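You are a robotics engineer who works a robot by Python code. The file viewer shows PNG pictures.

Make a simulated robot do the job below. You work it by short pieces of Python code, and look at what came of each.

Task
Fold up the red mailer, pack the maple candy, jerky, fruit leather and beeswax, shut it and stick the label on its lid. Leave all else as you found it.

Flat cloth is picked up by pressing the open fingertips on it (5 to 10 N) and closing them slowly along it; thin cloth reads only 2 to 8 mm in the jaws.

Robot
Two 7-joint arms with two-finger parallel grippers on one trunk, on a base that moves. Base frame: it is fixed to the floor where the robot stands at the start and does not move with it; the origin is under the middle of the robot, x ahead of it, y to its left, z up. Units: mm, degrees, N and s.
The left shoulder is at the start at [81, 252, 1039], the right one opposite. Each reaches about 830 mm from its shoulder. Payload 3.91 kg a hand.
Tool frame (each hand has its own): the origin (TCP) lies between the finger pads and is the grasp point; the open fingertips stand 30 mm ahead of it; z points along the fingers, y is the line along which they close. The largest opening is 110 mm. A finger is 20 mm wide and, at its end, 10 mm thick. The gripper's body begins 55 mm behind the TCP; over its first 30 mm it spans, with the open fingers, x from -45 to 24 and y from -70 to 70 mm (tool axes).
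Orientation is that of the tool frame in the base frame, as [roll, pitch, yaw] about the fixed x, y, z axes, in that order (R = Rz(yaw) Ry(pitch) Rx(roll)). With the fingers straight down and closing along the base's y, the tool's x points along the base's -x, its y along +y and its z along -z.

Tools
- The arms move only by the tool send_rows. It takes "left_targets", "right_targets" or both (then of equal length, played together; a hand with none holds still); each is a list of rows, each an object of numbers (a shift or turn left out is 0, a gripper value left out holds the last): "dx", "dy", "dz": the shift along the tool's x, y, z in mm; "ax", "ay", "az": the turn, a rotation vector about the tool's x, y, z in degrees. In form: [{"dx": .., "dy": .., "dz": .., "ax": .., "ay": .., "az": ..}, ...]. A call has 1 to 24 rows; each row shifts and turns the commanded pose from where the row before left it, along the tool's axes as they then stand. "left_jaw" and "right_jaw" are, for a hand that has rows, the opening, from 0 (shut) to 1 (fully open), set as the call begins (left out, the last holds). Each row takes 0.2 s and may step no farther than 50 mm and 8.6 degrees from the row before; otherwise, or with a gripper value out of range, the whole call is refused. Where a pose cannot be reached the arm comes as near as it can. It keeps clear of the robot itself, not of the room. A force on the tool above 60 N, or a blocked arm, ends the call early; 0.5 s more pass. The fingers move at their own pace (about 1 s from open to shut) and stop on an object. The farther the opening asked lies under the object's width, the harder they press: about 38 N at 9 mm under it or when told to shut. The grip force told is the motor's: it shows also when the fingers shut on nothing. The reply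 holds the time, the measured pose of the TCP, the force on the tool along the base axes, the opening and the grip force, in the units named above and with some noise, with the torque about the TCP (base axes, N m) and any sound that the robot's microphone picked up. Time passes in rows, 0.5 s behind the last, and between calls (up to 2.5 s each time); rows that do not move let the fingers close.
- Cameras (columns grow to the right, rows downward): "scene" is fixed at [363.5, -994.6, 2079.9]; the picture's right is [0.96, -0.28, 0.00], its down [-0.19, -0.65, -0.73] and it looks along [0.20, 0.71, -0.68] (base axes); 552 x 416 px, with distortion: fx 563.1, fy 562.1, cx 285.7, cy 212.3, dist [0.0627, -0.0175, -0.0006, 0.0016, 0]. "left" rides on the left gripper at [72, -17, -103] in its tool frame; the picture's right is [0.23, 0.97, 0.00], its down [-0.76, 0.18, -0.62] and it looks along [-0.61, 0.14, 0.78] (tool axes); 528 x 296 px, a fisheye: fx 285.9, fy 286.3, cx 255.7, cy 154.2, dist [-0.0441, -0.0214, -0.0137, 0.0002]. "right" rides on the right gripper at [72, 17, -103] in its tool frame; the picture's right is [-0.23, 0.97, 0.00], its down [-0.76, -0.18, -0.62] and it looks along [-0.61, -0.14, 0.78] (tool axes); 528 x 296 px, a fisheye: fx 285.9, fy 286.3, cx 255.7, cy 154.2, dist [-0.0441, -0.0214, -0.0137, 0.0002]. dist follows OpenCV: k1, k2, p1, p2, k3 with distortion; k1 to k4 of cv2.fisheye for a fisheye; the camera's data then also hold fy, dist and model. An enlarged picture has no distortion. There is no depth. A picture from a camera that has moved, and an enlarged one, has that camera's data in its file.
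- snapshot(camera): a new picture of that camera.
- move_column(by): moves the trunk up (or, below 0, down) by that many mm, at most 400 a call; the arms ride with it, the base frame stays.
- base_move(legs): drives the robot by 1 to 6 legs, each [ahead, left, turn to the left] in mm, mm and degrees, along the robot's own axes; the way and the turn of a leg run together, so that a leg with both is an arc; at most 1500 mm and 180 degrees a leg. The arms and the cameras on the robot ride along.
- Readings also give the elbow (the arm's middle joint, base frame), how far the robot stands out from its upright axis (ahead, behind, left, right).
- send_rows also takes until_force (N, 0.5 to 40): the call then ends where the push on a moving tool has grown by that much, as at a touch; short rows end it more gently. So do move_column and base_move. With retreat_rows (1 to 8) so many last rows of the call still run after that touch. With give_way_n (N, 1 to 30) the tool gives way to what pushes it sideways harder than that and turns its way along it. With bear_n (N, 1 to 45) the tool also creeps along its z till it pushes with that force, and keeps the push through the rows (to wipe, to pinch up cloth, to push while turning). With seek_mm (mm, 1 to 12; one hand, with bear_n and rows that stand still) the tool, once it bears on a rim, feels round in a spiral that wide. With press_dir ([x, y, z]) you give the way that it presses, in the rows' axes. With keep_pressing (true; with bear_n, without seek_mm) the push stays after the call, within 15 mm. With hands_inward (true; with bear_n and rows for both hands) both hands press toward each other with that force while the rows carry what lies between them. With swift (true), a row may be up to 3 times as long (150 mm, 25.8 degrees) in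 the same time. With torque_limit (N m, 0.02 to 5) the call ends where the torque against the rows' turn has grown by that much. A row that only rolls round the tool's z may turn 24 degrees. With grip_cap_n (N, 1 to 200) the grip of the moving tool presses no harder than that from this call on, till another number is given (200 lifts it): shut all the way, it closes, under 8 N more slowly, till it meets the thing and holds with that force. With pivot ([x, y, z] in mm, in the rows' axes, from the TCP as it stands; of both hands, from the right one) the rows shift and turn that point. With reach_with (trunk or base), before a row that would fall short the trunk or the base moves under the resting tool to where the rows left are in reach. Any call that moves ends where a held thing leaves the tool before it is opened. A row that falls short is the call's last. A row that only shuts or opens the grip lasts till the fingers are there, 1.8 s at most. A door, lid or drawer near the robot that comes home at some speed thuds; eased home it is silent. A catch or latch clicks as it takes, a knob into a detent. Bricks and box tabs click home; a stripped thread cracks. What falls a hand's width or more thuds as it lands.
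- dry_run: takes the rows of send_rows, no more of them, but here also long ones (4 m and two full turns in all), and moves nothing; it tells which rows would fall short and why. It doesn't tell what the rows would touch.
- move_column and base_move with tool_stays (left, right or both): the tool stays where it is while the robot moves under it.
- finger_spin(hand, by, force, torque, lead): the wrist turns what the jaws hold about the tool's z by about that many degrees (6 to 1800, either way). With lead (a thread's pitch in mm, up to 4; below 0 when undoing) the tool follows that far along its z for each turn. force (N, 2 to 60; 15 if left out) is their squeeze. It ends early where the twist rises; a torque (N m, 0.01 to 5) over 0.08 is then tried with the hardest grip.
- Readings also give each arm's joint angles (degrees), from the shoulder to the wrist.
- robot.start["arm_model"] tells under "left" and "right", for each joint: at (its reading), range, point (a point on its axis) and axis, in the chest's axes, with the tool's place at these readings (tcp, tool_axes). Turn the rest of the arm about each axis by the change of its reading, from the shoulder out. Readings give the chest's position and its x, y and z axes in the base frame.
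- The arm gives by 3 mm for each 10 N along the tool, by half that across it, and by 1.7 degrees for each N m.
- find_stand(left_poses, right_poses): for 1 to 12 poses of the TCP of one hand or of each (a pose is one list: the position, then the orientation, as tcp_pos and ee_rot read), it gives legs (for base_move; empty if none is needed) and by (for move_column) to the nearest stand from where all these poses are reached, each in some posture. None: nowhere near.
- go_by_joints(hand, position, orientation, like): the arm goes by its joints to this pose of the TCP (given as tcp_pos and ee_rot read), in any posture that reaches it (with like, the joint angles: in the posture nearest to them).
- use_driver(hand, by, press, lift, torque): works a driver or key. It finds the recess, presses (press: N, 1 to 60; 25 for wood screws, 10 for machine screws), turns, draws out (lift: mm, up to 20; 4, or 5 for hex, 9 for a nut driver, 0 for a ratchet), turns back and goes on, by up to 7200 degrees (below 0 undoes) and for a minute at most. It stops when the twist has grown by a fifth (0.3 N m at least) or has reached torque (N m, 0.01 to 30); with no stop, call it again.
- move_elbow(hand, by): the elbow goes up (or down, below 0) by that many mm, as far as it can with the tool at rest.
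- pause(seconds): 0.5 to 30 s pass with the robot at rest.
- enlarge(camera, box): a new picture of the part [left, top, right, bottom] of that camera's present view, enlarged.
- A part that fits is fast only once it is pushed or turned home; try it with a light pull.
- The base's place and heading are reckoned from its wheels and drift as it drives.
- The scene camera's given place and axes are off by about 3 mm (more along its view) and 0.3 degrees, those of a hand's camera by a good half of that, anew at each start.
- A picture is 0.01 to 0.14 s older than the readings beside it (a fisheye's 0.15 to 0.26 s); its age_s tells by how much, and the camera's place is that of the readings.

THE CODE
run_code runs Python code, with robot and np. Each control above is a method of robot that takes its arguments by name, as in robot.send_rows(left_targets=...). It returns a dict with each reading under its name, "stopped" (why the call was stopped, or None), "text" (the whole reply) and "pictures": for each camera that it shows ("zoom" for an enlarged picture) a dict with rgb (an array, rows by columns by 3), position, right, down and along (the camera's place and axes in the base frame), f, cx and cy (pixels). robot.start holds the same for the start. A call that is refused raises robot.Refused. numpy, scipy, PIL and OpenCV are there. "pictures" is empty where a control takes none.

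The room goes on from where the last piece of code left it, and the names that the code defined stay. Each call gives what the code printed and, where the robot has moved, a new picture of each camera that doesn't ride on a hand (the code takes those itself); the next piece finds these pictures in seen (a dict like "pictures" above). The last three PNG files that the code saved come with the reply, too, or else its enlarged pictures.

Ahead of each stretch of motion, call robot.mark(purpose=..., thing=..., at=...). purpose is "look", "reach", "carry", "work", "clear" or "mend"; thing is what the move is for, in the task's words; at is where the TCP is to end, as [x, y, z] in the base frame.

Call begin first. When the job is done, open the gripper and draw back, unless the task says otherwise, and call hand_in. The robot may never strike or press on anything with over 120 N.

Request:
begin()

```text
The code runs in /workdir/runs/start0.
time: 0.0
left_tcp_pos: [517.2, 254.2, 957.1]
left_ee_rot: [180.0, 0.0, -180.0]
left_contact_force: [0.4, -0.9, -0.1]
left_ft_torque: [0.01, 0.02, 0.0]
left_grip_width: 110.0
left_grasp_force: 0.0
left_joint angles: [115.4, 44.5, -59.7, 102.0, 89.2, -115.2, 55.8]
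left_elbow: [335.4, 469.4, 1017.3]
right_tcp_pos: [328.6, -158.5, 968.4]
right_ee_rot: [180.0, 0.0, -180.0]
right_contact_force: [-0.1, -0.2, -0.7]
right_ft_torque: [0.02, -0.04, 0.0]
right_grip_width: 109.9
right_grasp_force: 0.1
right_joint angles: [116.2, 36.9, -54.7, 136.9, 109.5, -115.0, 102.6]
right_elbow: [359.4, -432.7, 1021.2]
trunk travel left (down, up): [-300.0, 214.0]
robot x, y, heading: [-2.2, 1.1, 0.1]
stands out: [569.0, 316.0, 546.0, 508.0]
chest position: [64.0, -0.1, 1049.4]
chest axes: [[0.8328, 0.0, -0.5536], [0.0, 1.0, 0.0], [0.5536, 0.0, 0.8328]]
at 0 s; pictures: scene
```

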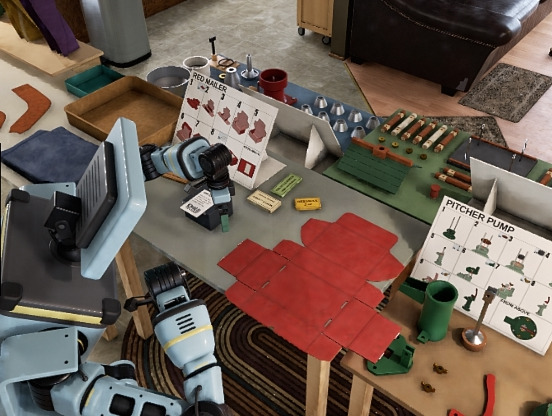

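```python
from PIL import Image
import cv2, json
def save(p, name):
    Image.fromarray(p['rgb']).save(name)
print(robot.start.keys())
print(json.dumps(robot.start['arm_model'])[:3000])
r=robot.enlarge(camera='scene', box=[165,60,295,200]); save(r['pictures']['zoom'],'z1.png'); print(r['pictures']['zoom']['rgb'].shape)
r=robot.enlarge(camera='scene', box=[170,160,340,250]); save(r['pictures']['zoom'],'z2.png')
r=robot.enlarge(camera='scene', box=[205,200,415,380]); save(r['pictures']['zoom'],'z3.png')
print({k:v for k,v in r['pictures']['zoom'].items() if k!='rgb'})
```

```text
dict_keys(['stopped', 'text', 'time', 'left_tcp_pos', 'left_ee_rot', 'left_contact_force', 'left_ft_torque', 'left_grip_width', 'left_grasp_force', 'left_joint angles', 'left_elbow', 'right_tcp_pos', 'right_ee_rot', 'right_contact_force', 'right_ft_torque', 'right_grip_width', 'right_grasp_force', 'right_joint angles', 'right_elbow', 'trunk travel left (down, up)', 'robot x, y, heading', 'stands out', 'chest position', 'chest axes', 'pictures', 'arm_model'])
{"left": {"at": [115.42, 44.52, -59.7, 102.04, 89.17, -115.17, 55.77], "range": [[-66.0, 170.0], [-23.0, 147.0], [-147.0, 147.0], [2.0, 144.0], [-164.0, 164.0], [-115.0, 115.0], [-172.0, 172.0]], "point": [[20.0, 182.0, 0.0], [20.0, 252.0, 0.0], [84.3, 322.0, 30.6], [244.2, 466.9, 123.3], [283.7, 410.0, 199.3], [323.1, 253.7, 332.2], [353.6, 253.7, 286.4]], "axis": [[0.0, -1.0, 0.0], [-0.4293, 0.0, 0.9032], [-0.644, -0.7011, -0.3061], [0.6901, -0.3598, -0.6279], [-0.1886, 0.7483, -0.636], [-0.6886, -0.5625, -0.4577], [-0.5535, 0.0, 0.8328]], "slides": [false, false, false, false, false, false, false], "tcp": [428.3, 253.7, 173.9], "tool_axes": [[-0.8328, -0.0001, -0.5535], [0.0, 1.0, 0.0], [0.5535, 0.0, -0.8328]]}, "right": {"at": [116.24, 36.86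, -54.73, 136.89, 109.48, -115.04, 102.56], "range": [[-66.0, 170.0], [-23.0, 147.0], [-147.0, 147.0], [2.0, 144.0], [-164.0, 164.0], [-115.0, 115.0], [-172.0, 172.0]], "point": [[20.0, -182.0, 0.0], [20.0, -252.0, 0.0], [91.6, -311.9, 35.3], [264.4, -432.1, 139.8], [244.0, -343.1, 187.0], [160.8, -158.4, 238.0], [191.2, -158.4, 192.1]], "axis": [[0.0, -1.0, 0.0], [0.4421, 0.0, -0.897], [0.7176, -0.5999, 0.3537], [-0.6717, -0.462, 0.5792], [-0.3981, 0.8844, 0.2437], [0.8131, 0.2171, 0.5402], [0.5534, 0.0, -0.8329]], "slides": [false, false, false, false, false, false, false], "tcp": [265.9, -158.4, 79.7], "tool_axes": [[-0.8329, 0.0004, -0.5534], [0.0003, 1.0, 0.0002], [0.5534, 0.0, -0.8329]]}}
(417, 552, 3)
{'position': array([ 363.5, -994.6, 2079.9]), 'right': array([ 0.9612, -0.2758,  0.    ]), 'down': array([-0.1872, -0.6524, -0.7344]), 'along': array([ 0.2025,  0.7059, -0.6787]), 'f': 1309.2, 'cx': 220.1, 'cy': 28.5, 'age_s': 0.066}
at 0 s; pictures: z1.png, z2.png, z3.png
```

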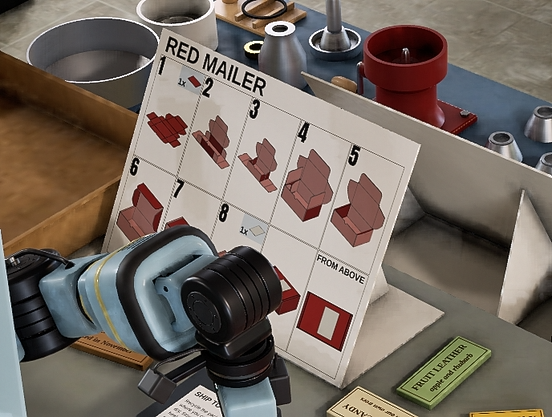

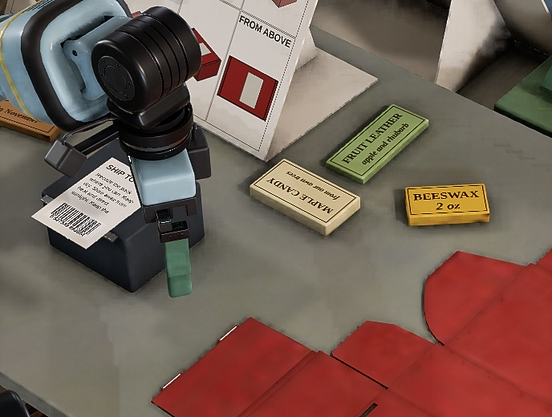

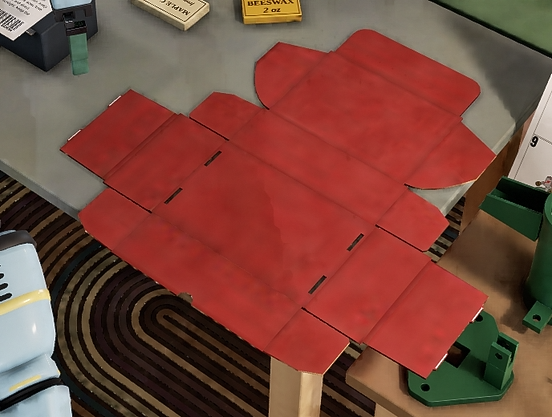

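```python
r=robot.snapshot(camera='left'); pL=r['pictures']['left']; save(pL,'l.png'); print({k:v for k,v in pL.items() if k!='rgb'})
r=robot.snapshot(camera='right'); pR=r['pictures']['right']; save(pR,'r.png'); print({k:v for k,v in pR.items() if k!='rgb'})
r=robot.enlarge(camera='scene', box=[185,85,275,153]); save(r['pictures']['zoom'],'z1.png')
```

```text
{'position': array([ 445.2,  235.8, 1060. ]), 'right': array([-0.2276,  0.9737, -0.0013]), 'down': array([0.761 , 0.1787, 0.6237]), 'along': array([ 0.6076,  0.1409, -0.7817]), 'f': 285.9, 'cx': 255.7, 'cy': 154.2, 'fy': 286.3, 'dist': array([-0.0441, -0.0214, -0.0137,  0.0002]), 'model': 'fisheye', 'age_s': 0.24}
{'position': array([ 257.8, -142.2, 1071.4]), 'right': array([ 2.267e-01,  9.740e-01, -7.000e-04]), 'down': array([ 0.7629, -0.1771,  0.6218]), 'along': array([ 0.6056, -0.1415, -0.7831]), 'f': 285.9, 'cx': 255.7, 'cy': 154.2, 'fy': 286.3, 'dist': array([-0.0441, -0.0214, -0.0137,  0.0002]), 'model': 'fisheye', 'age_s': 0.202}
at 0 s; pictures: l.png, r.png, z1.png
```

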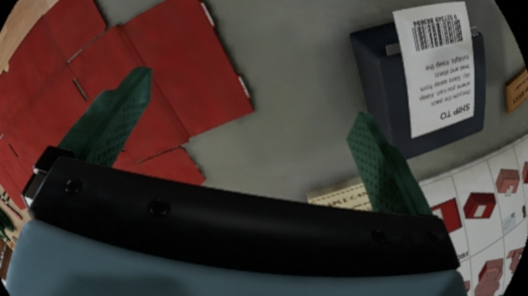

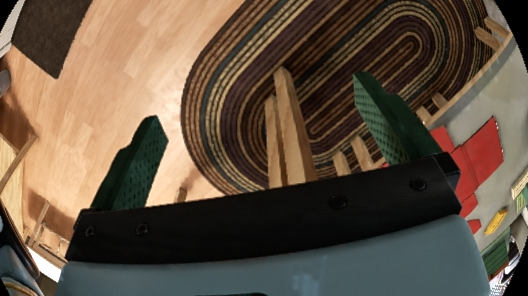

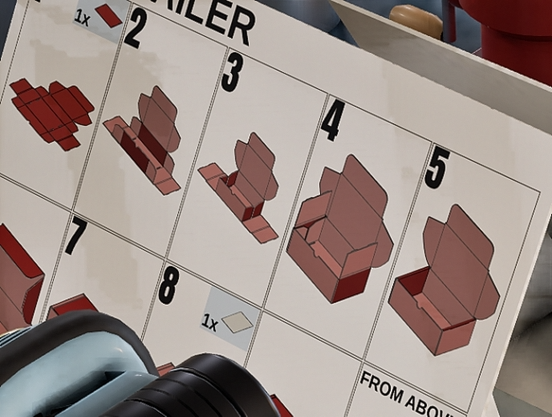

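```python
def zoom(cam, box, name, scale=1):
    r=robot.enlarge(camera=cam, box=box); p=r['pictures']['zoom']
    im=Image.fromarray(p['rgb'])
    if scale!=1: im=im.resize((int(im.width*scale),int(im.height*scale)),Image.LANCZOS)
    im.save(name); return p
zA=zoom('scene',[215,225,307,295],'z1.png',2)
zB=zoom('scene',[290,200,405,287],'z2.png',2)
zC=zoom('scene',[295,280,410,367],'z3.png',2)
print(zA['rgb'].shape)
```

```text
(417, 552, 3)
at 0 s; pictures: z1.png, z2.png, z3.png
```

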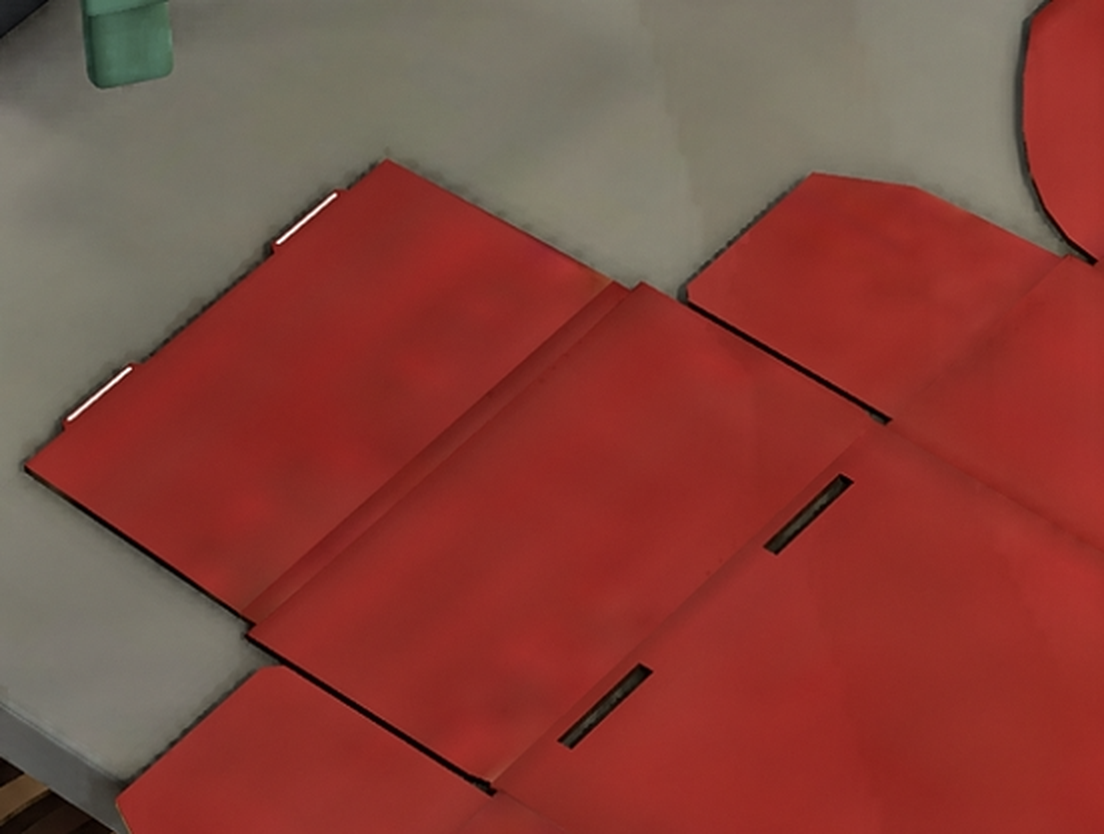

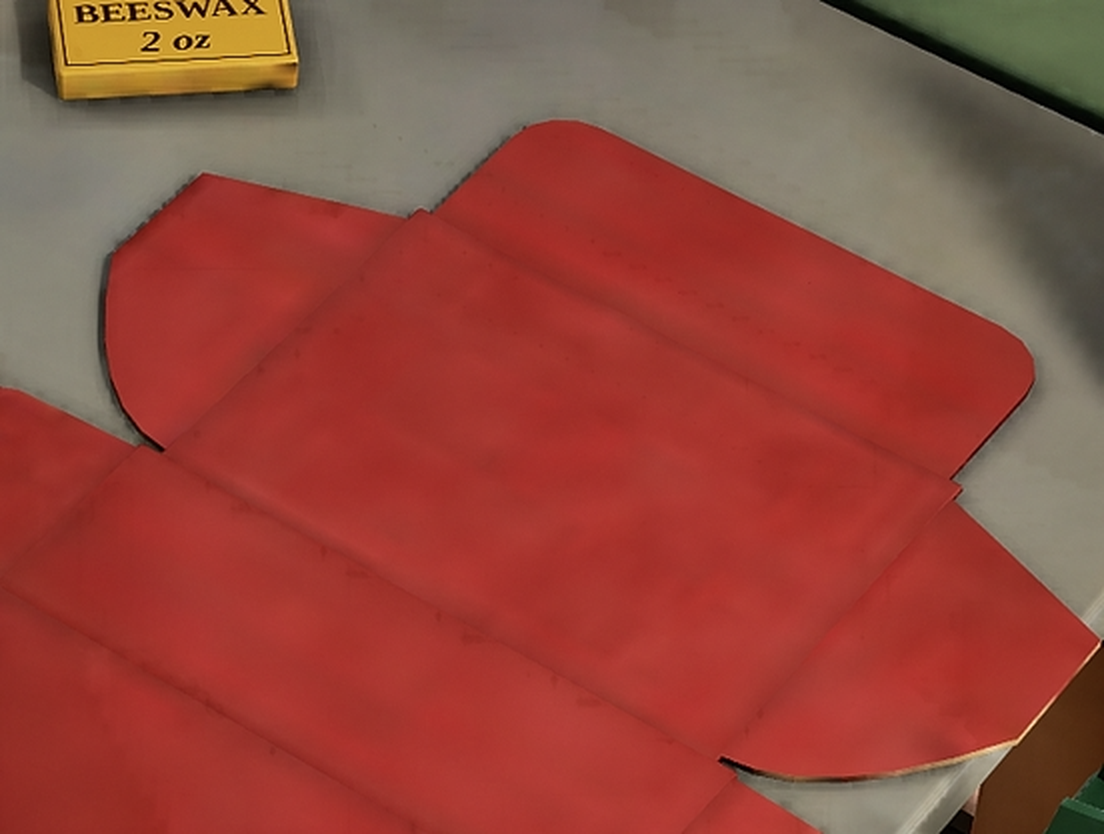

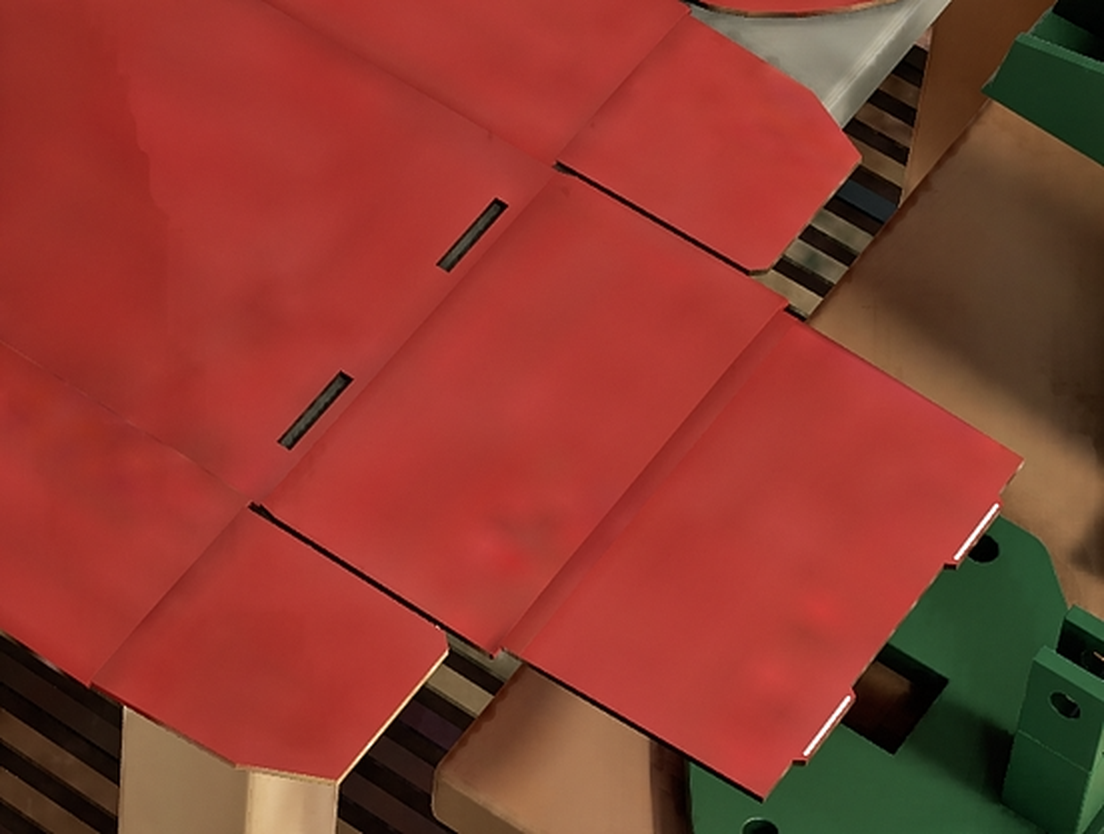

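```python
zL1=zoom('left',[60,0,280,200],'z1.png',2)
zL2=zoom('left',[330,0,528,180],'z2.png',2)
zL3=zoom('left',[400,130,528,296],'z3.png',2)
for z in (zL1,zL2,zL3): print(z['rgb'].shape,{k:v for k,v in z.items() if k!='rgb'})
```

```text
(528, 528, 3) {'position': array([ 445.2,  235.8, 1060. ]), 'right': array([-0.2276,  0.9737, -0.0013]), 'down': array([0.761 , 0.1787, 0.6237]), 'along': array([ 0.6076,  0.1409, -0.7817]), 'f': 459.8, 'cx': 483.5, 'cy': 407.7, 'age_s': 0.24}
(528, 528, 3) {'position': array([ 445.2,  235.8, 1060. ]), 'right': array([-0.2276,  0.9737, -0.0013]), 'down': array([0.761 , 0.1787, 0.6237]), 'along': array([ 0.6076,  0.1409, -0.7817]), 'f': 228.5, 'cx': 37.9, 'cy': 489.7, 'age_s': 0.24}
(528, 528, 3) {'position': array([ 445.2,  235.8, 1060. ]), 'right': array([-0.2276,  0.9737, -0.0013]), 'down': array([0.761 , 0.1787, 0.6237]), 'along': array([ 0.6076,  0.1409, -0.7817]), 'f': 229.5, 'cx': 35.7, 'cy': 35.7, 'age_s': 0.24}
at 0 s; pictures: z1.png, z2.png, z3.png
```

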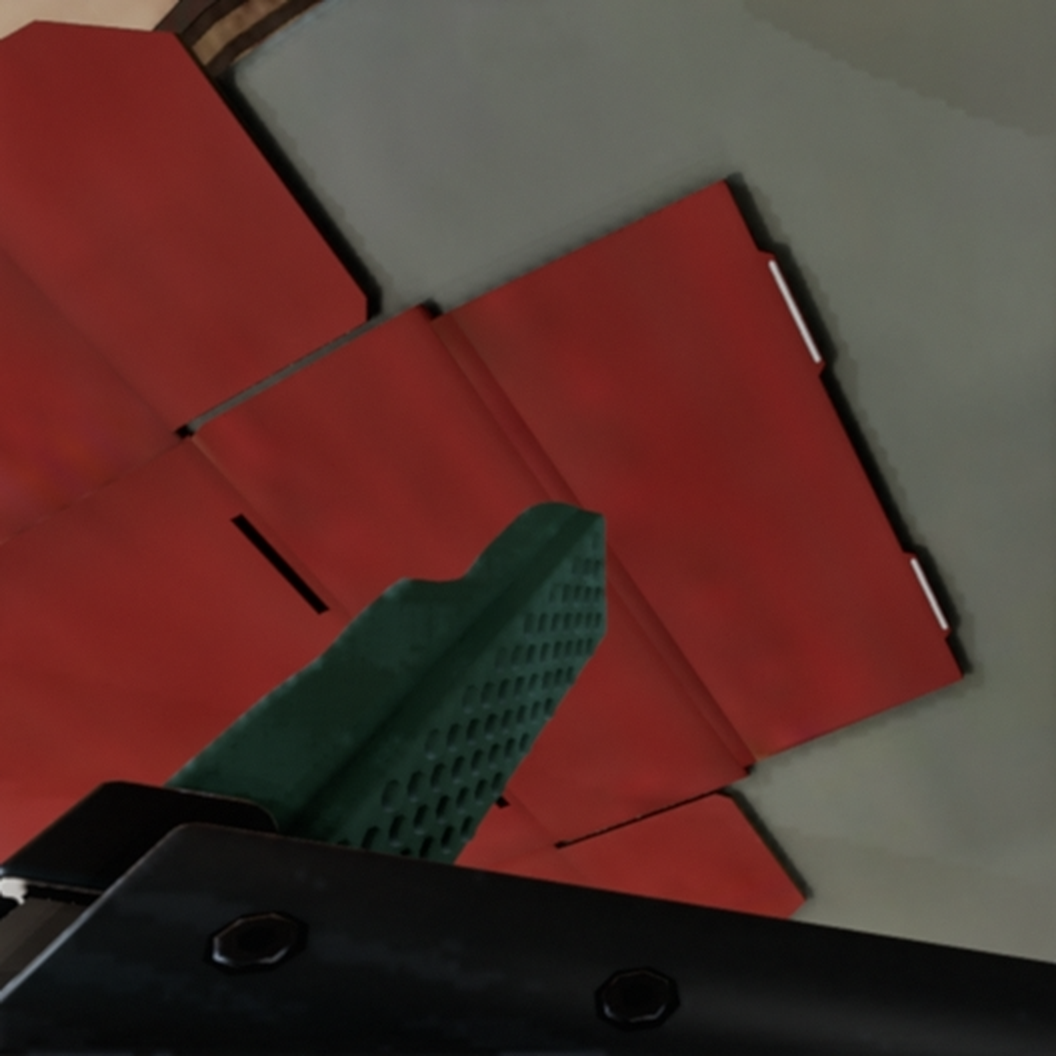

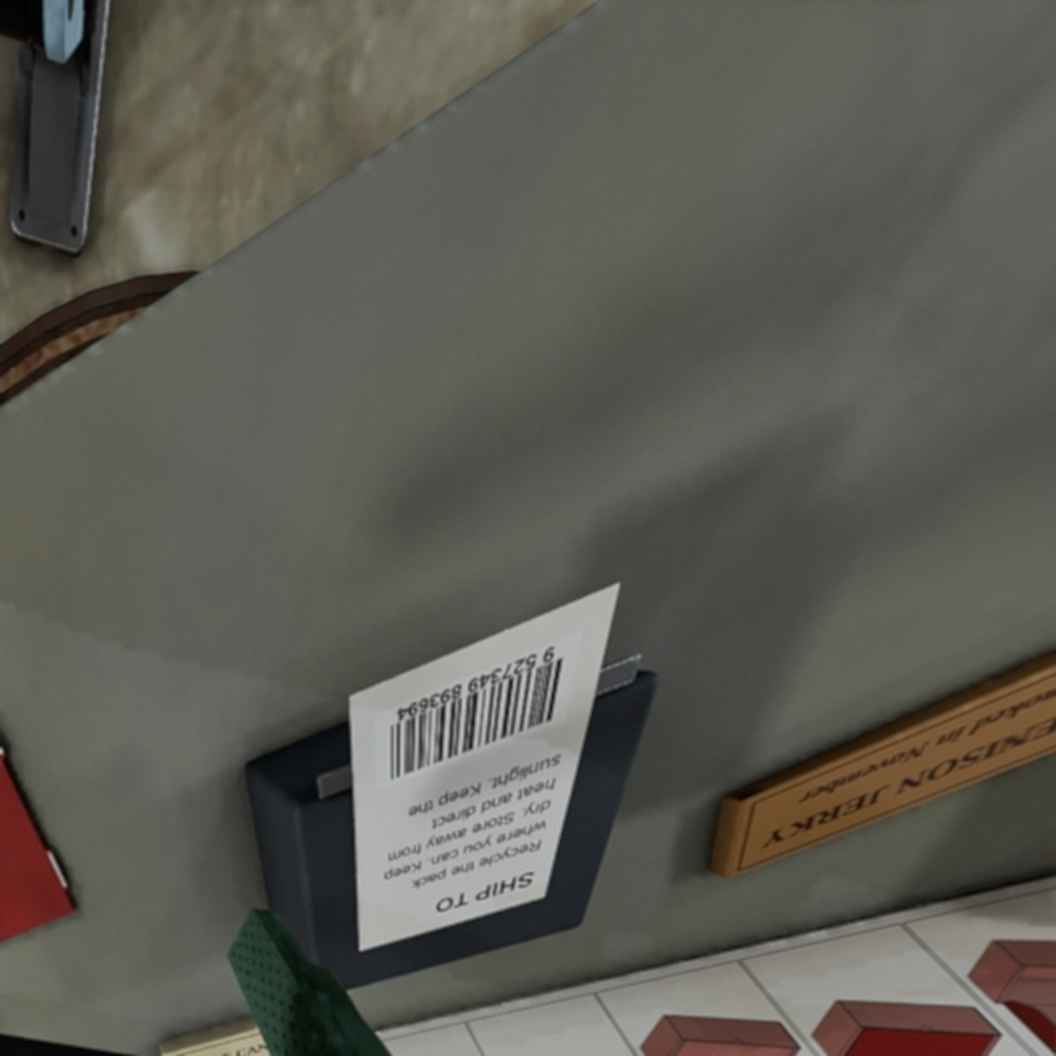

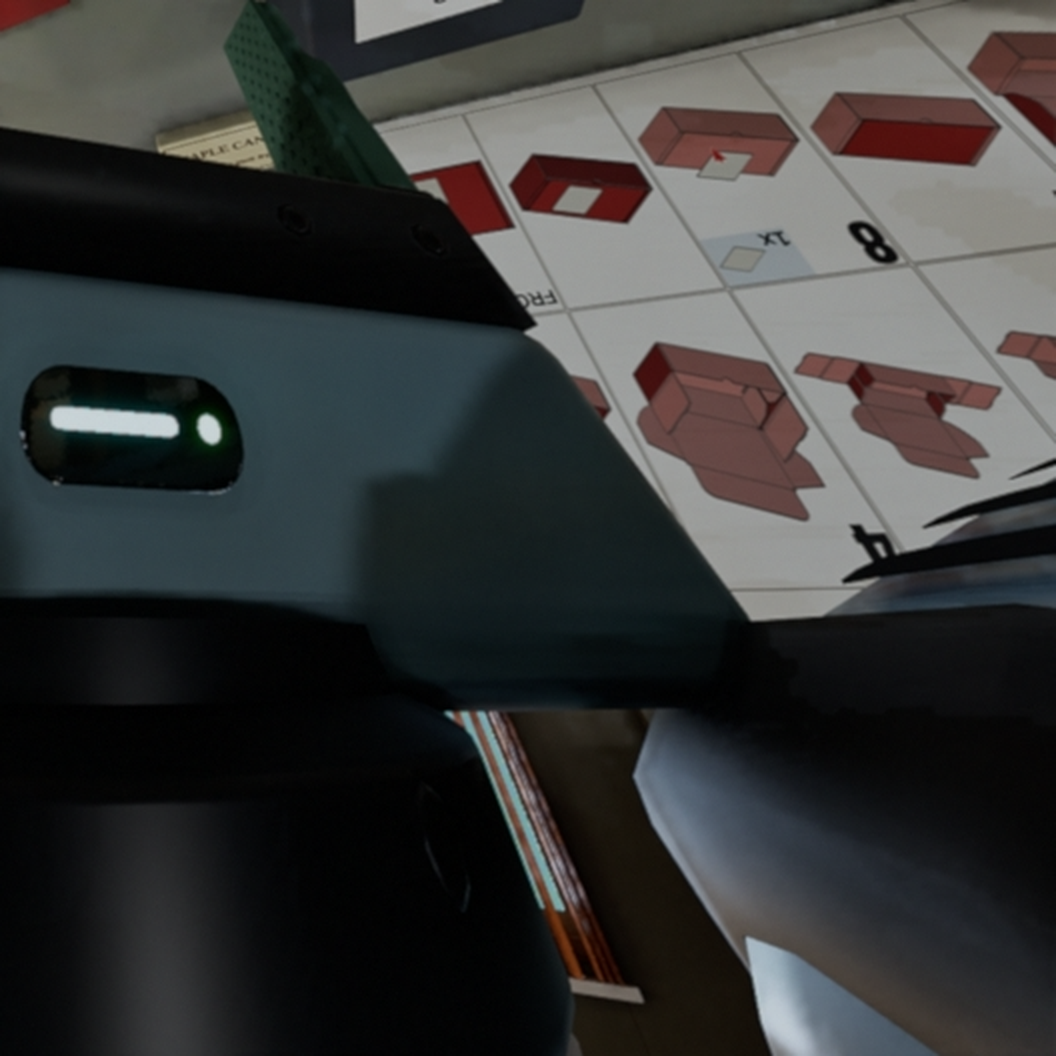

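```python
def ray(p,u,v,s=1):
    u=(u+0.5)/s-0.5; v=(v+0.5)/s-0.5
    if p.get('model')=='fisheye':
        K=np.array([[p['f'],0,p['cx']],[0,p['fy'],p['cy']],[0,0,1.]])
        xy=cv2.fisheye.undistortPoints(np.array([[[u,v]]],float),K,np.array(p['dist']))[0,0]
    elif 'dist' in p:
        K=np.array([[p['f'],0,p['cx']],[0,p.get('fy',p['f']),p['cy']],[0,0,1.]])
        xy=cv2.undistortPoints(np.array([[[u,v]]],float),K,np.array(p['dist']))[0,0]
    else:
        xy=((u-p['cx'])/p['f'],(v-p['cy'])/p['f'])
    d=np.array(p['along'])+xy[0]*np.array(p['right'])+xy[1]*np.array(p['down'])
    return np.array(p['position'],float), d/np.linalg.norm(d)
def tri(*rays):
    A=np.zeros((3,3));b=np.zeros(3)
    for o,d in rays:
        M=np.eye(3)-np.outer(d,d);A+=M;b+=M@o
    x=np.linalg.solve(A,b)
    return x.round(1),[round(float(np.linalg.norm(np.cross(x-o,d))),1) for o,d in rays]
def onz(p,u,v,z,s=1):
    o,d=ray(p,u,v,s); return (o+d*(z-o[2])/d[2]).round(1)
def proj(p,X,s=1):
    X=np.atleast_2d(np.array(X,float))-np.array(p['position'])
    c=np.stack([X@np.array(p['right']),X@np.array(p['down']),X@np.array(p['along'])],1)
    if p.get('model')=='fisheye':
        r=np.hypot(c[:,0],c[:,1]); th=np.arctan2(r,c[:,2]); k=p['dist']
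        td=th*(1+k[0]*th**2+k[1]*th**4+k[2]*th**6+k[3]*th**8)
        uv=np.stack([p['f']*td*c[:,0]/r+p['cx'],p['fy']*td*c[:,1]/r+p['cy']],1)
    elif 'dist' in p:
        K=np.array([[p['f'],0,p['cx']],[0,p.get('fy',p['f']),p['cy']],[0,0,1.]])
        uv=cv2.projectPoints(c,np.zeros(3),np.zeros(3),K,np.array(p['dist']))[0][:,0]
    else:
        uv=np.stack([p['f']*c[:,0]/c[:,2]+p['cx'],p['f']*c[:,1]/c[:,2]+p['cy']],1)
    return (uv+0.5)*s-0.5
for a,b in [((25,466),(725,181)),((386,159),(962,674)),((495,788),(186,432)),((888,419),(560,846)),((247,633),(421,304)),((641,282),(750,770)),((813,173),(805,899)),((564,744),(236,518)),((646,668),(323,610))]:
    print(tri(ray(zA,*a,2),ray(zL1,*b,2)))
```

```text
(array([478.8, 182. , 787.6]), [1.6, 1.6])
(array([597.3, 268.8, 785.2]), [1.7, 1.7])
(array([570. ,  40.6, 793.1]), [0.8, 0.8])
(array([700.4, 134.9, 791.9]), [2.6, 2.6])
(array([522.2, 107.8, 791.2]), [0.9, 0.9])
(array([651.4, 202.4, 788.6]), [1.8, 1.8])
(array([706.8, 228.6, 790.9]), [3.5, 3.5])
(array([591. ,  49. , 794.5]), [0.7, 0.7])
(array([616.9,  67.6, 793.8]), [0.8, 0.8])
at 0 s; pictures: none, as the robot has not moved
```

```python
def topmap(z, x0,x1,y0,y1, res=1.0, tiles=None, frame=None):
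    # image: up = +x, right = -y  (in frame (origin, yaw) if given)
    xs=np.arange(x1,x0,-res); ys=np.arange(y1,y0,-res)
    X,Y=np.meshgrid(xs,ys,indexing='ij')
    if frame is not None:
        o,a=frame; c,s=np.cos(np.radians(a)),np.sin(np.radians(a))
        X,Y=o[0]+c*X-s*Y,o[1]+s*X+c*Y
    P=np.stack([X.ravel(),Y.ravel(),np.full(X.size,z)],1)
    out=np.zeros(X.shape+(3,),np.uint8)
    for p in tiles:
        uv=proj(p,P).reshape(X.shape+(2,)).astype(np.float32)
        h,w=p['rgb'].shape[:2]
        m=(uv[...,0]>1)&(uv[...,0]<w-2)&(uv[...,1]>1)&(uv[...,1]<h-2)
        im=cv2.remap(np.ascontiguousarray(p['rgb']),uv[...,0],uv[...,1],cv2.INTER_CUBIC)
        out[m]=im[m]
    return out
def scene_tiles(box,w=92,h=69):
    T=[]
    for l in range(box[0],box[2],w-6):
        for t in range(box[1],box[3],h-6):
            T.append(robot.enlarge(camera='scene',box=[l,t,min(l+w,552),min(t+h,416)])['pictures']['zoom'])
    return T
def grid(img,x1,y1,res,step=50):
    img=img.copy(); H,W=img.shape[:2]
    for x in range(int(np.floor(x1/step)*step),int(x1-H*res),-step):
        r=int(round((x1-x)/res)); cv2.line(img,(0,r),(12,r),(255,255,0),1); cv2.putText(img,str(x),(14,r+4),0,0.4,(255,255,0),1)
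        for y in range(int(np.floor(y1/step)*step),int(y1-W*res),-step):
            c=int(round((y1-y)/res)); cv2.drawMarker(img,(c,r),(0,255,255),cv2.MARKER_CROSS,5,1)
    for y in range(int(np.floor(y1/step)*step),int(y1-W*res),-step):
        c=int(round((y1-y)/res)); cv2.line(img,(c,0),(c,12),(255,255,0),1); cv2.putText(img,str(y),(c-12,24),0,0.4,(255,255,0),1)
    return img
T0=scene_tiles([120,130,460,380])
m=topmap(791,350,1250,-450,750,1.0,T0)
Image.fromarray(grid(m,1250,750,1.0)).save('m.png')
Z=791
pts={'bFL':(zA,495,788),'bBL':(zA,888,419),'bFR':(zC,250,503),'bBR':(zC,556,163),'lidBL':(zB,163,449),'lidBR':(zB,720,759),'lidFL':(zB,422,209),'lidFR':(zB,962,488),'inFL':(zA,25,466),'inBL':(zA,386,159),'inFR':(zC,764,797),'inBR':(zC,1023,461),'fwR':(zC,92,684)}
for k,(p,u,v) in pts.items(): print(k,onz(p,u,v,Z,2))
```

```text
bFL [571.2  42.6 791. ]
bBL [698.4 133.5 791. ]
bFR [ 706.8 -145.8  791. ]
bBR [834.9 -54.7 791. ]
lidBL [767.4 173.  791. ]
lidBR [894.   -2.2 791. ]
lidFL [888.  257.6 791. ]
lidFR [1013.6   84.   791. ]
inFL [480.1 179.1 791. ]
inBL [594.8 261.7 791. ]
inFR [ 810.6 -275.3  791. ]
inBR [ 924.8 -193.3  791. ]
fwR [ 645.5 -190.7  791. ]
at 0 s; pictures: m.png
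```

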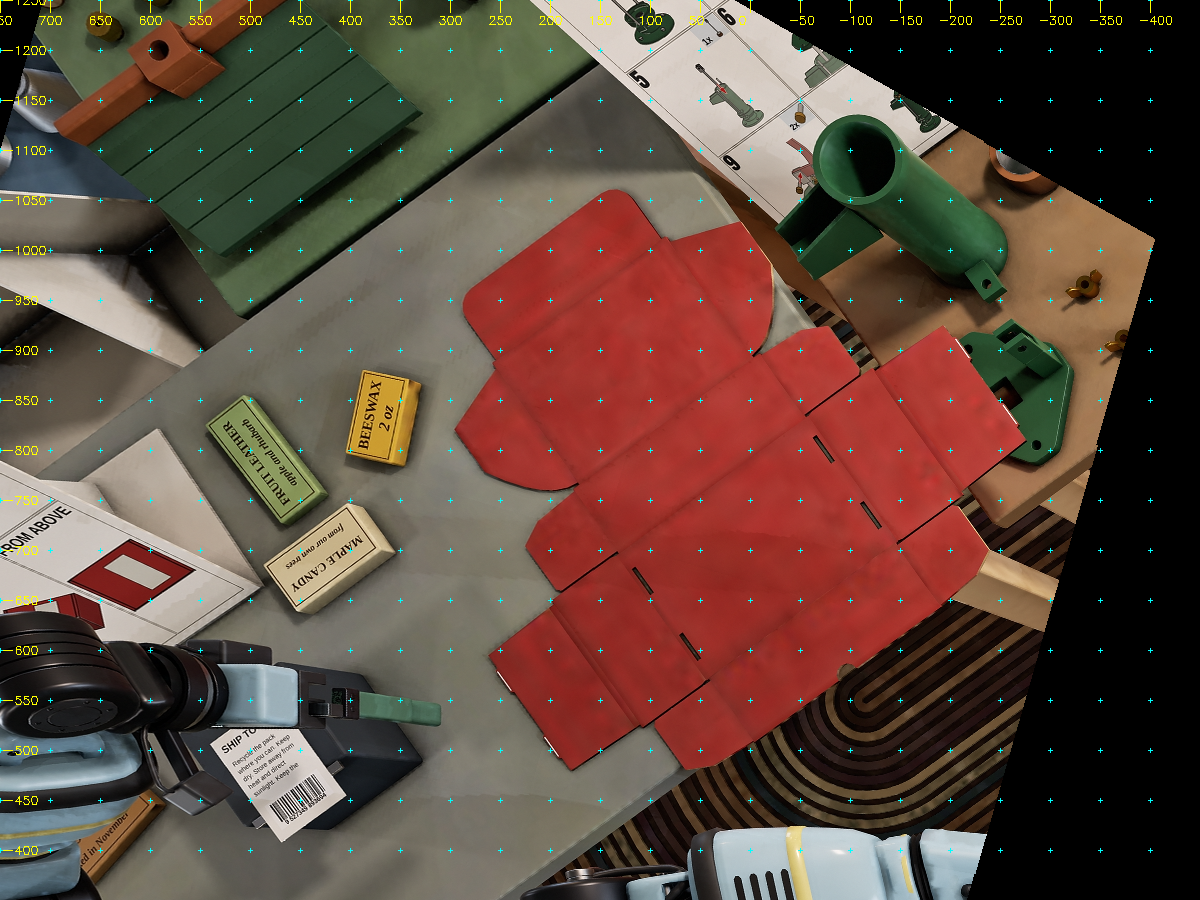

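```python
O=np.array([702.8,-6.1]); A=35.6
m=topmap(791,-200,380,-360,360,0.55,T0,(O,A))
Image.fromarray(grid(m,380,360,0.55)).save('m.png')
T1=scene_tiles([0,40,552,416],138,104)
m=topmap(788,-900,600,-700,1100,1.5,T1,(O,A))
Image.fromarray(grid(m,600,1100,1.5,100)).save('m2.png')
```

```text
at 0 s; pictures: m.png, m2.png
```

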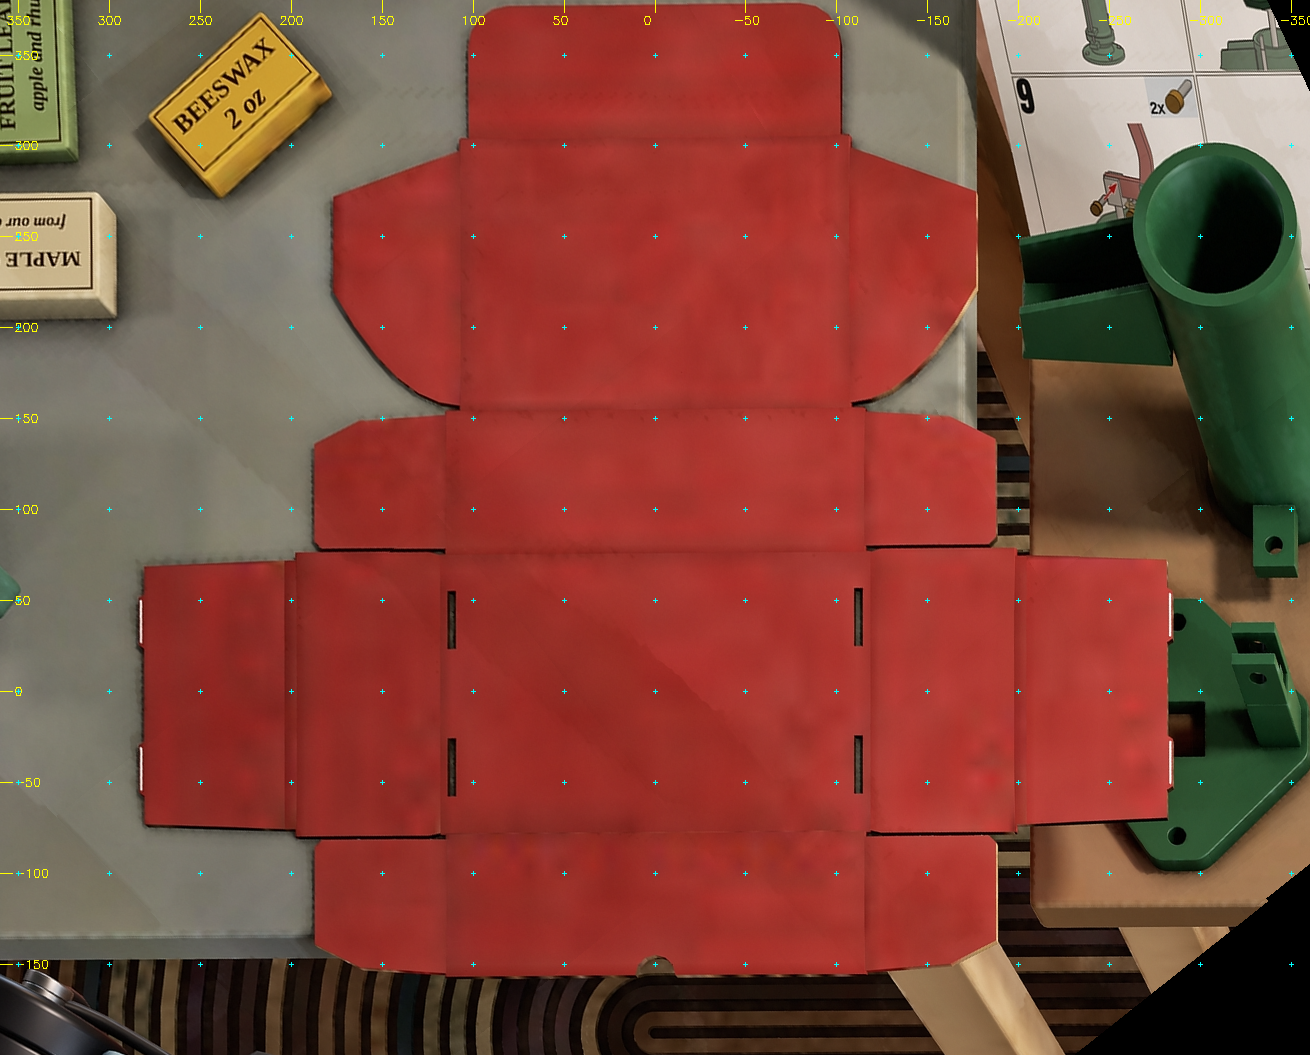

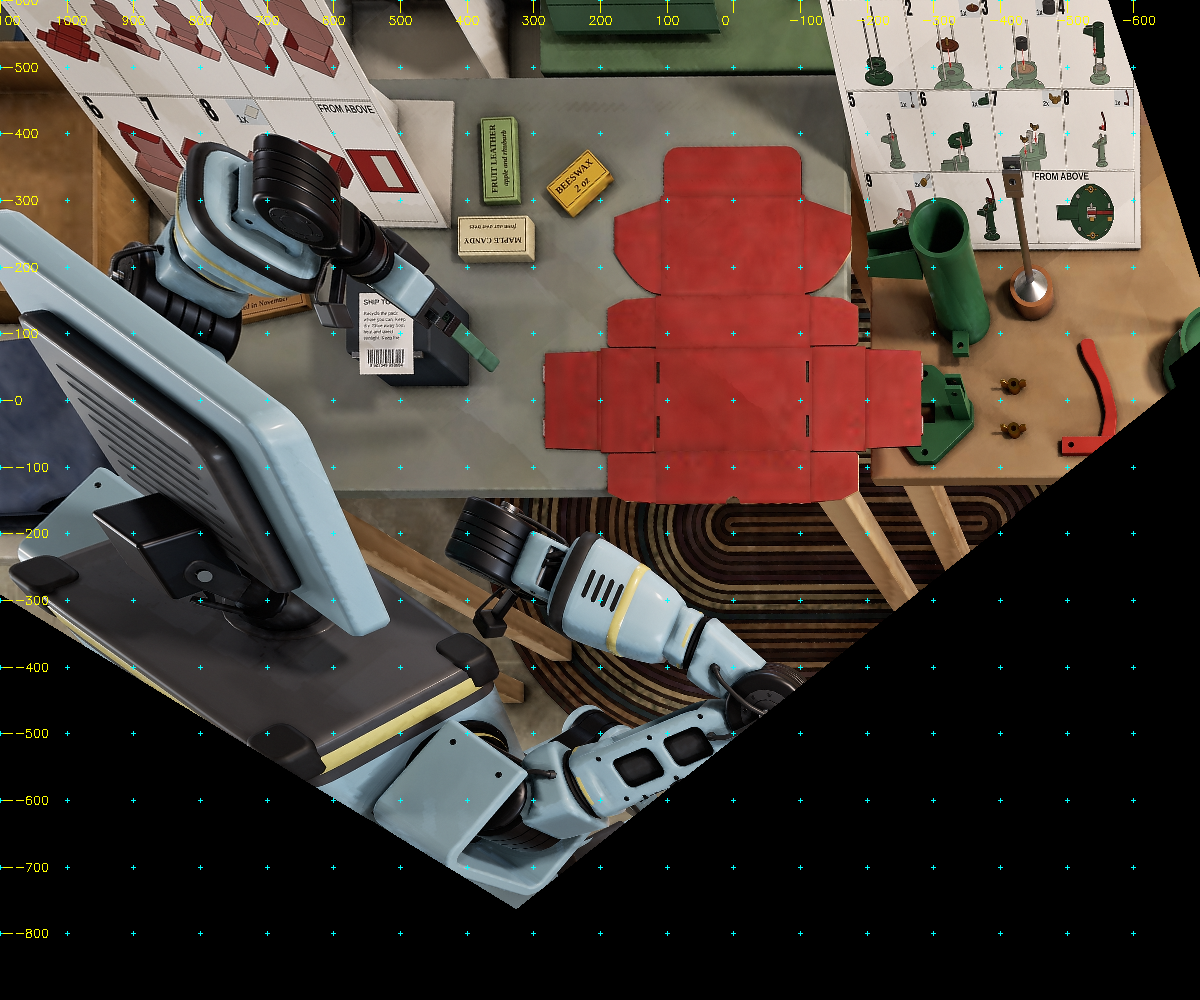

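```python
a=zoom('right',[150,0,528,200],'z1.png',2)
b=zoom('scene',[0,200,290,416],'z2.png',2)
c=zoom('left',[200,0,528,110],'z3.png',2)
```

```text
at 0 s; pictures: z1.png, z2.png, z3.png
```

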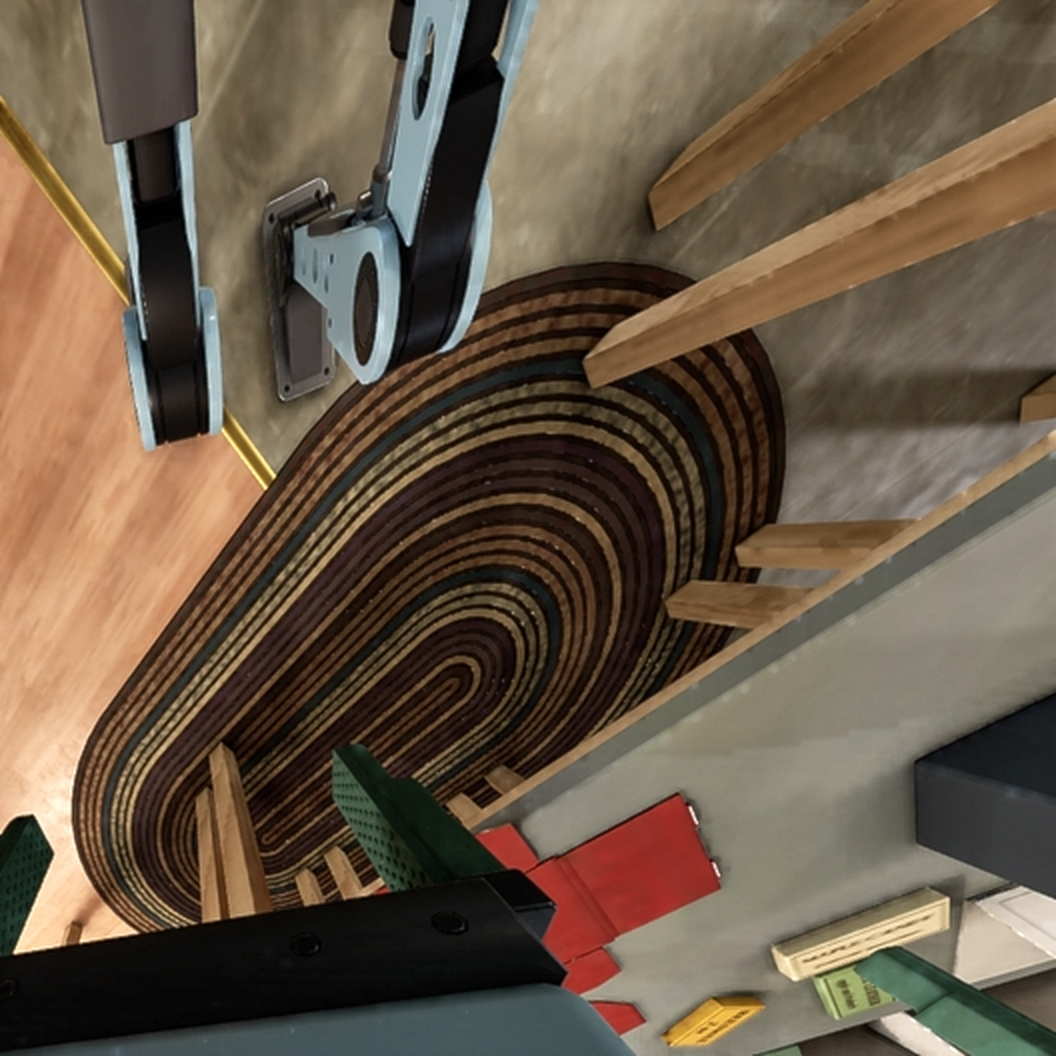

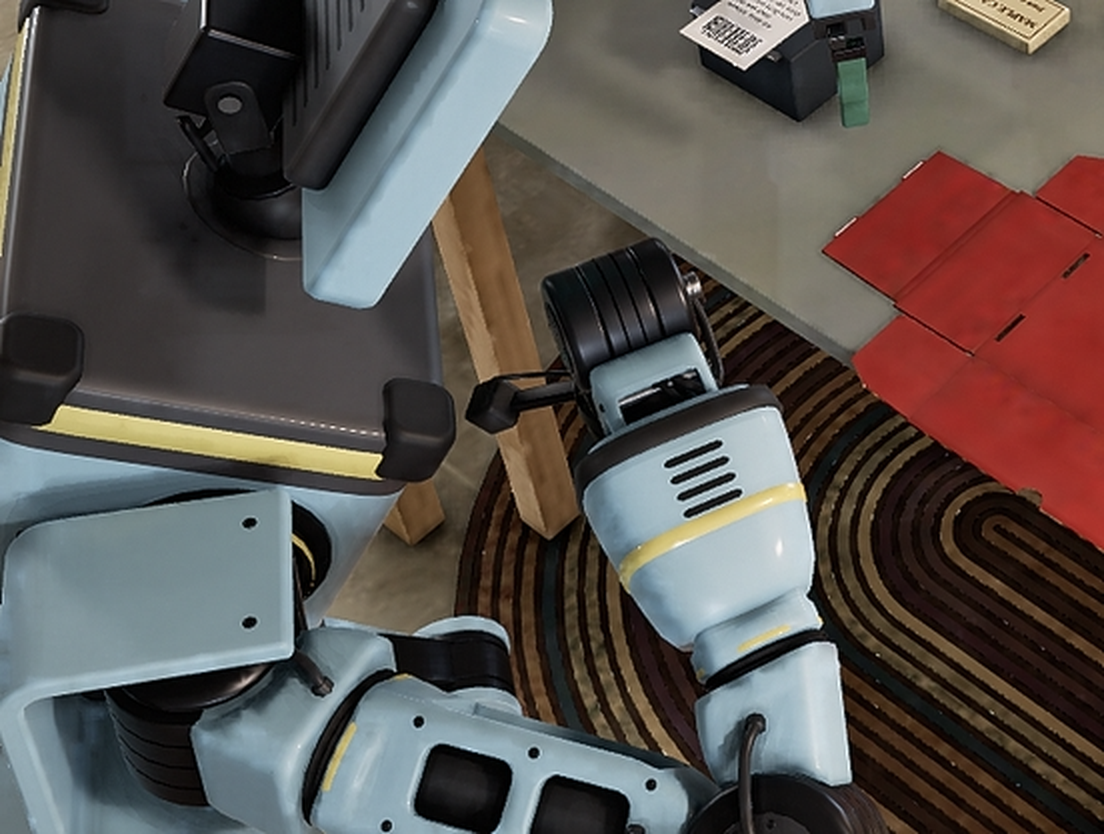

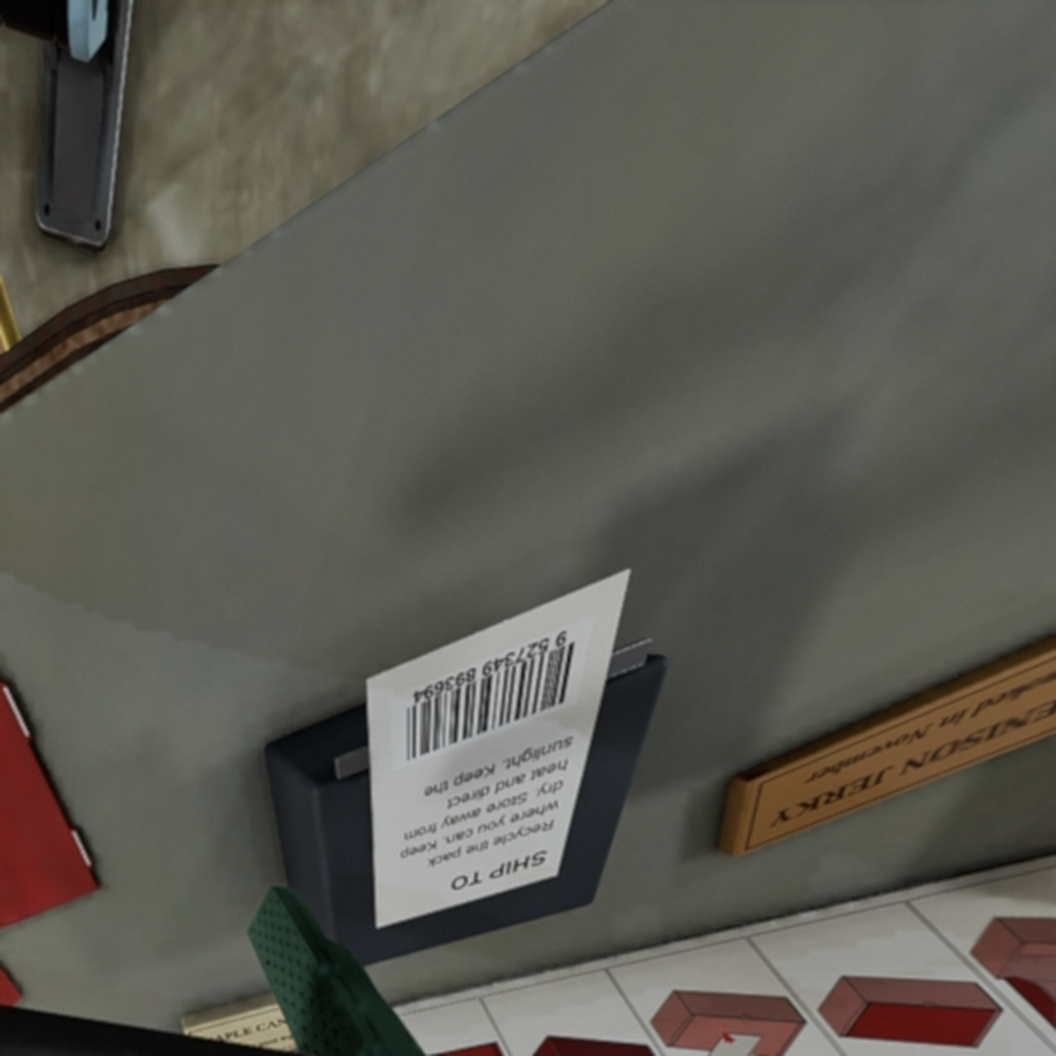

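```python
from scipy.spatial.transform import Rotation as Rot
from scipy.optimize import least_squares
def Rz(a): return Rot.from_euler('z',a,degrees=True).as_matrix()
def Ry(a): return Rot.from_euler('y',a,degrees=True).as_matrix()
def Rx(a): return Rot.from_euler('x',a,degrees=True).as_matrix()
def toB0(p): 
    q=Rz(-A)@(np.array(p,float)-np.array([O[0],O[1],788])); return q.round(1)
print('legs')
for uv in [(592,385),(655,228),(220,745),(205,790),(668,608),(738,552)]: print(toB0(onz(a,*uv,0,2)))
print('scene', toB0(onz(b,552,540,0,2)), toB0(onz(b,412,545,0,2)))
print('foot',onz(a,305,398,20,2),onz(a,295,185,20,2),onz(c,72,245,20,2))
print('knee',tri(ray(a,420,350,2),ray(b,510,665,2)))
AM=robot.start['arm_model']
def fk(h,q,full=False):
    m=AM[h]; R=np.eye(3); t=np.zeros(3); pts=[]; axs=[]
    for i in range(7):
        p=np.array(m['point'][i]); ax=np.array(m['axis'][i]); ax=ax/np.linalg.norm(ax)
        pts.append(R@p+t); axs.append(R@ax)
        th=np.radians(q[i]-m['at'][i]); K=np.array([[0,-ax[2],ax[1]],[ax[2],0,-ax[0]],[-ax[1],ax[0],0]])
        Ri=np.eye(3)+np.sin(th)*K+(1-np.cos(th))*K@K
        t=R@(p-Ri@p)+t; R=R@Ri
    P=R@np.array(m['tcp'])+t; RR=R@np.array(m['tool_axes']).T
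    return (P,RR,np.array(pts),np.array(axs)) if full else (P,RR)
s=robot.start
C=np.array(s['chest axes']).T; cp=np.array(s['chest position'])
for h in ('left','right'):
    P,R,pts,_=fk(h,s[h+'_joint angles'],True); print(C@P+cp, (C@R).round(2), (pts@C.T+cp).round(0))
def rpy(R): return Rot.from_matrix(R).as_euler('xyz',degrees=True)
def W0(p): return Rz(A)@np.array(p,float)+np.array([O[0],O[1],788])
DOWN=np.array([[-1,0,0],[0,1,0],[0,0,-1.]])
def pose0(p,R): return [float(x) for x in list(W0(p))+list(rpy(Rz(A)@R))]
print(robot.find_stand(left_poses=[pose0([0,60,30],DOWN),pose0([0,200,60],DOWN)],right_poses=[pose0([110,-180,30],Rx(30)@DOWN),pose0([-140,0,20],Ry(-45)@DOWN),pose0([0,-110,190],DOWN)]))
print(robot.find_stand(left_poses=[pose0([350,350,30],DOWN),pose0([0,0,50],DOWN)]))
```

```text
legs
[ -59.6  779.7 -788. ]
[-161.6  893.2 -788. ]
[ -95.8  -94.  -788. ]
[ -35.  -217.4 -788. ]
[ 431.1  781.1 -788. ]
[ 421.3  901.9 -788. ]
scene [-106.1  760.  -788. ] [-209.1  879.2 -788. ]
foot [106.5 107.1  20. ] [-98.5 102.3  20. ] [ 98.7 115.5  20. ]
knee (array([158. , 135.6, 396.8]), [3.8, 3.8])
[516.92071707 253.58187093 956.95297162] [[-1. -0. -0.]
 [-0.  1. -0.]
 [ 0. -0. -1.]] [[  81.  182. 1038.]
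 [  81.  252. 1038.]
 [ 151.  322. 1028.]
 [ 336.  467. 1017.]
 [ 411.  410. 1058.]
 [ 517.  254. 1147.]
 [ 517.  254. 1092.]]
[ 329.48236296 -158.55342947  968.49300246] [[-1.  0. -0.]
 [ 0.  1.  0.]
 [ 0.  0. -1.]] [[  81. -182. 1038.]
 [  81. -252. 1038.]
 [ 160. -312. 1028.]
 [ 361. -432. 1019.]
 [ 371. -343. 1070.]
 [ 330. -159. 1159.]
 [ 330. -159. 1103.]]
{'stopped': None, 'text': 'legs: [[300.0, -225.0, 0.0], [0.0, 0.0, 30.0]]\nby: 0.0', 'legs': [[300.0, -225.0, 0.0], [0.0, 0.0, 30.0]], 'by': 0.0, 'pictures': {}}
{'stopped': None, 'text': 'legs: [[225.0, 75.0, 0.0]]\nby: 0.0', 'legs': [[225.0, 75.0, 0.0]], 'by': 0.0, 'pictures': {}}
at 0 s; pictures: scene
```

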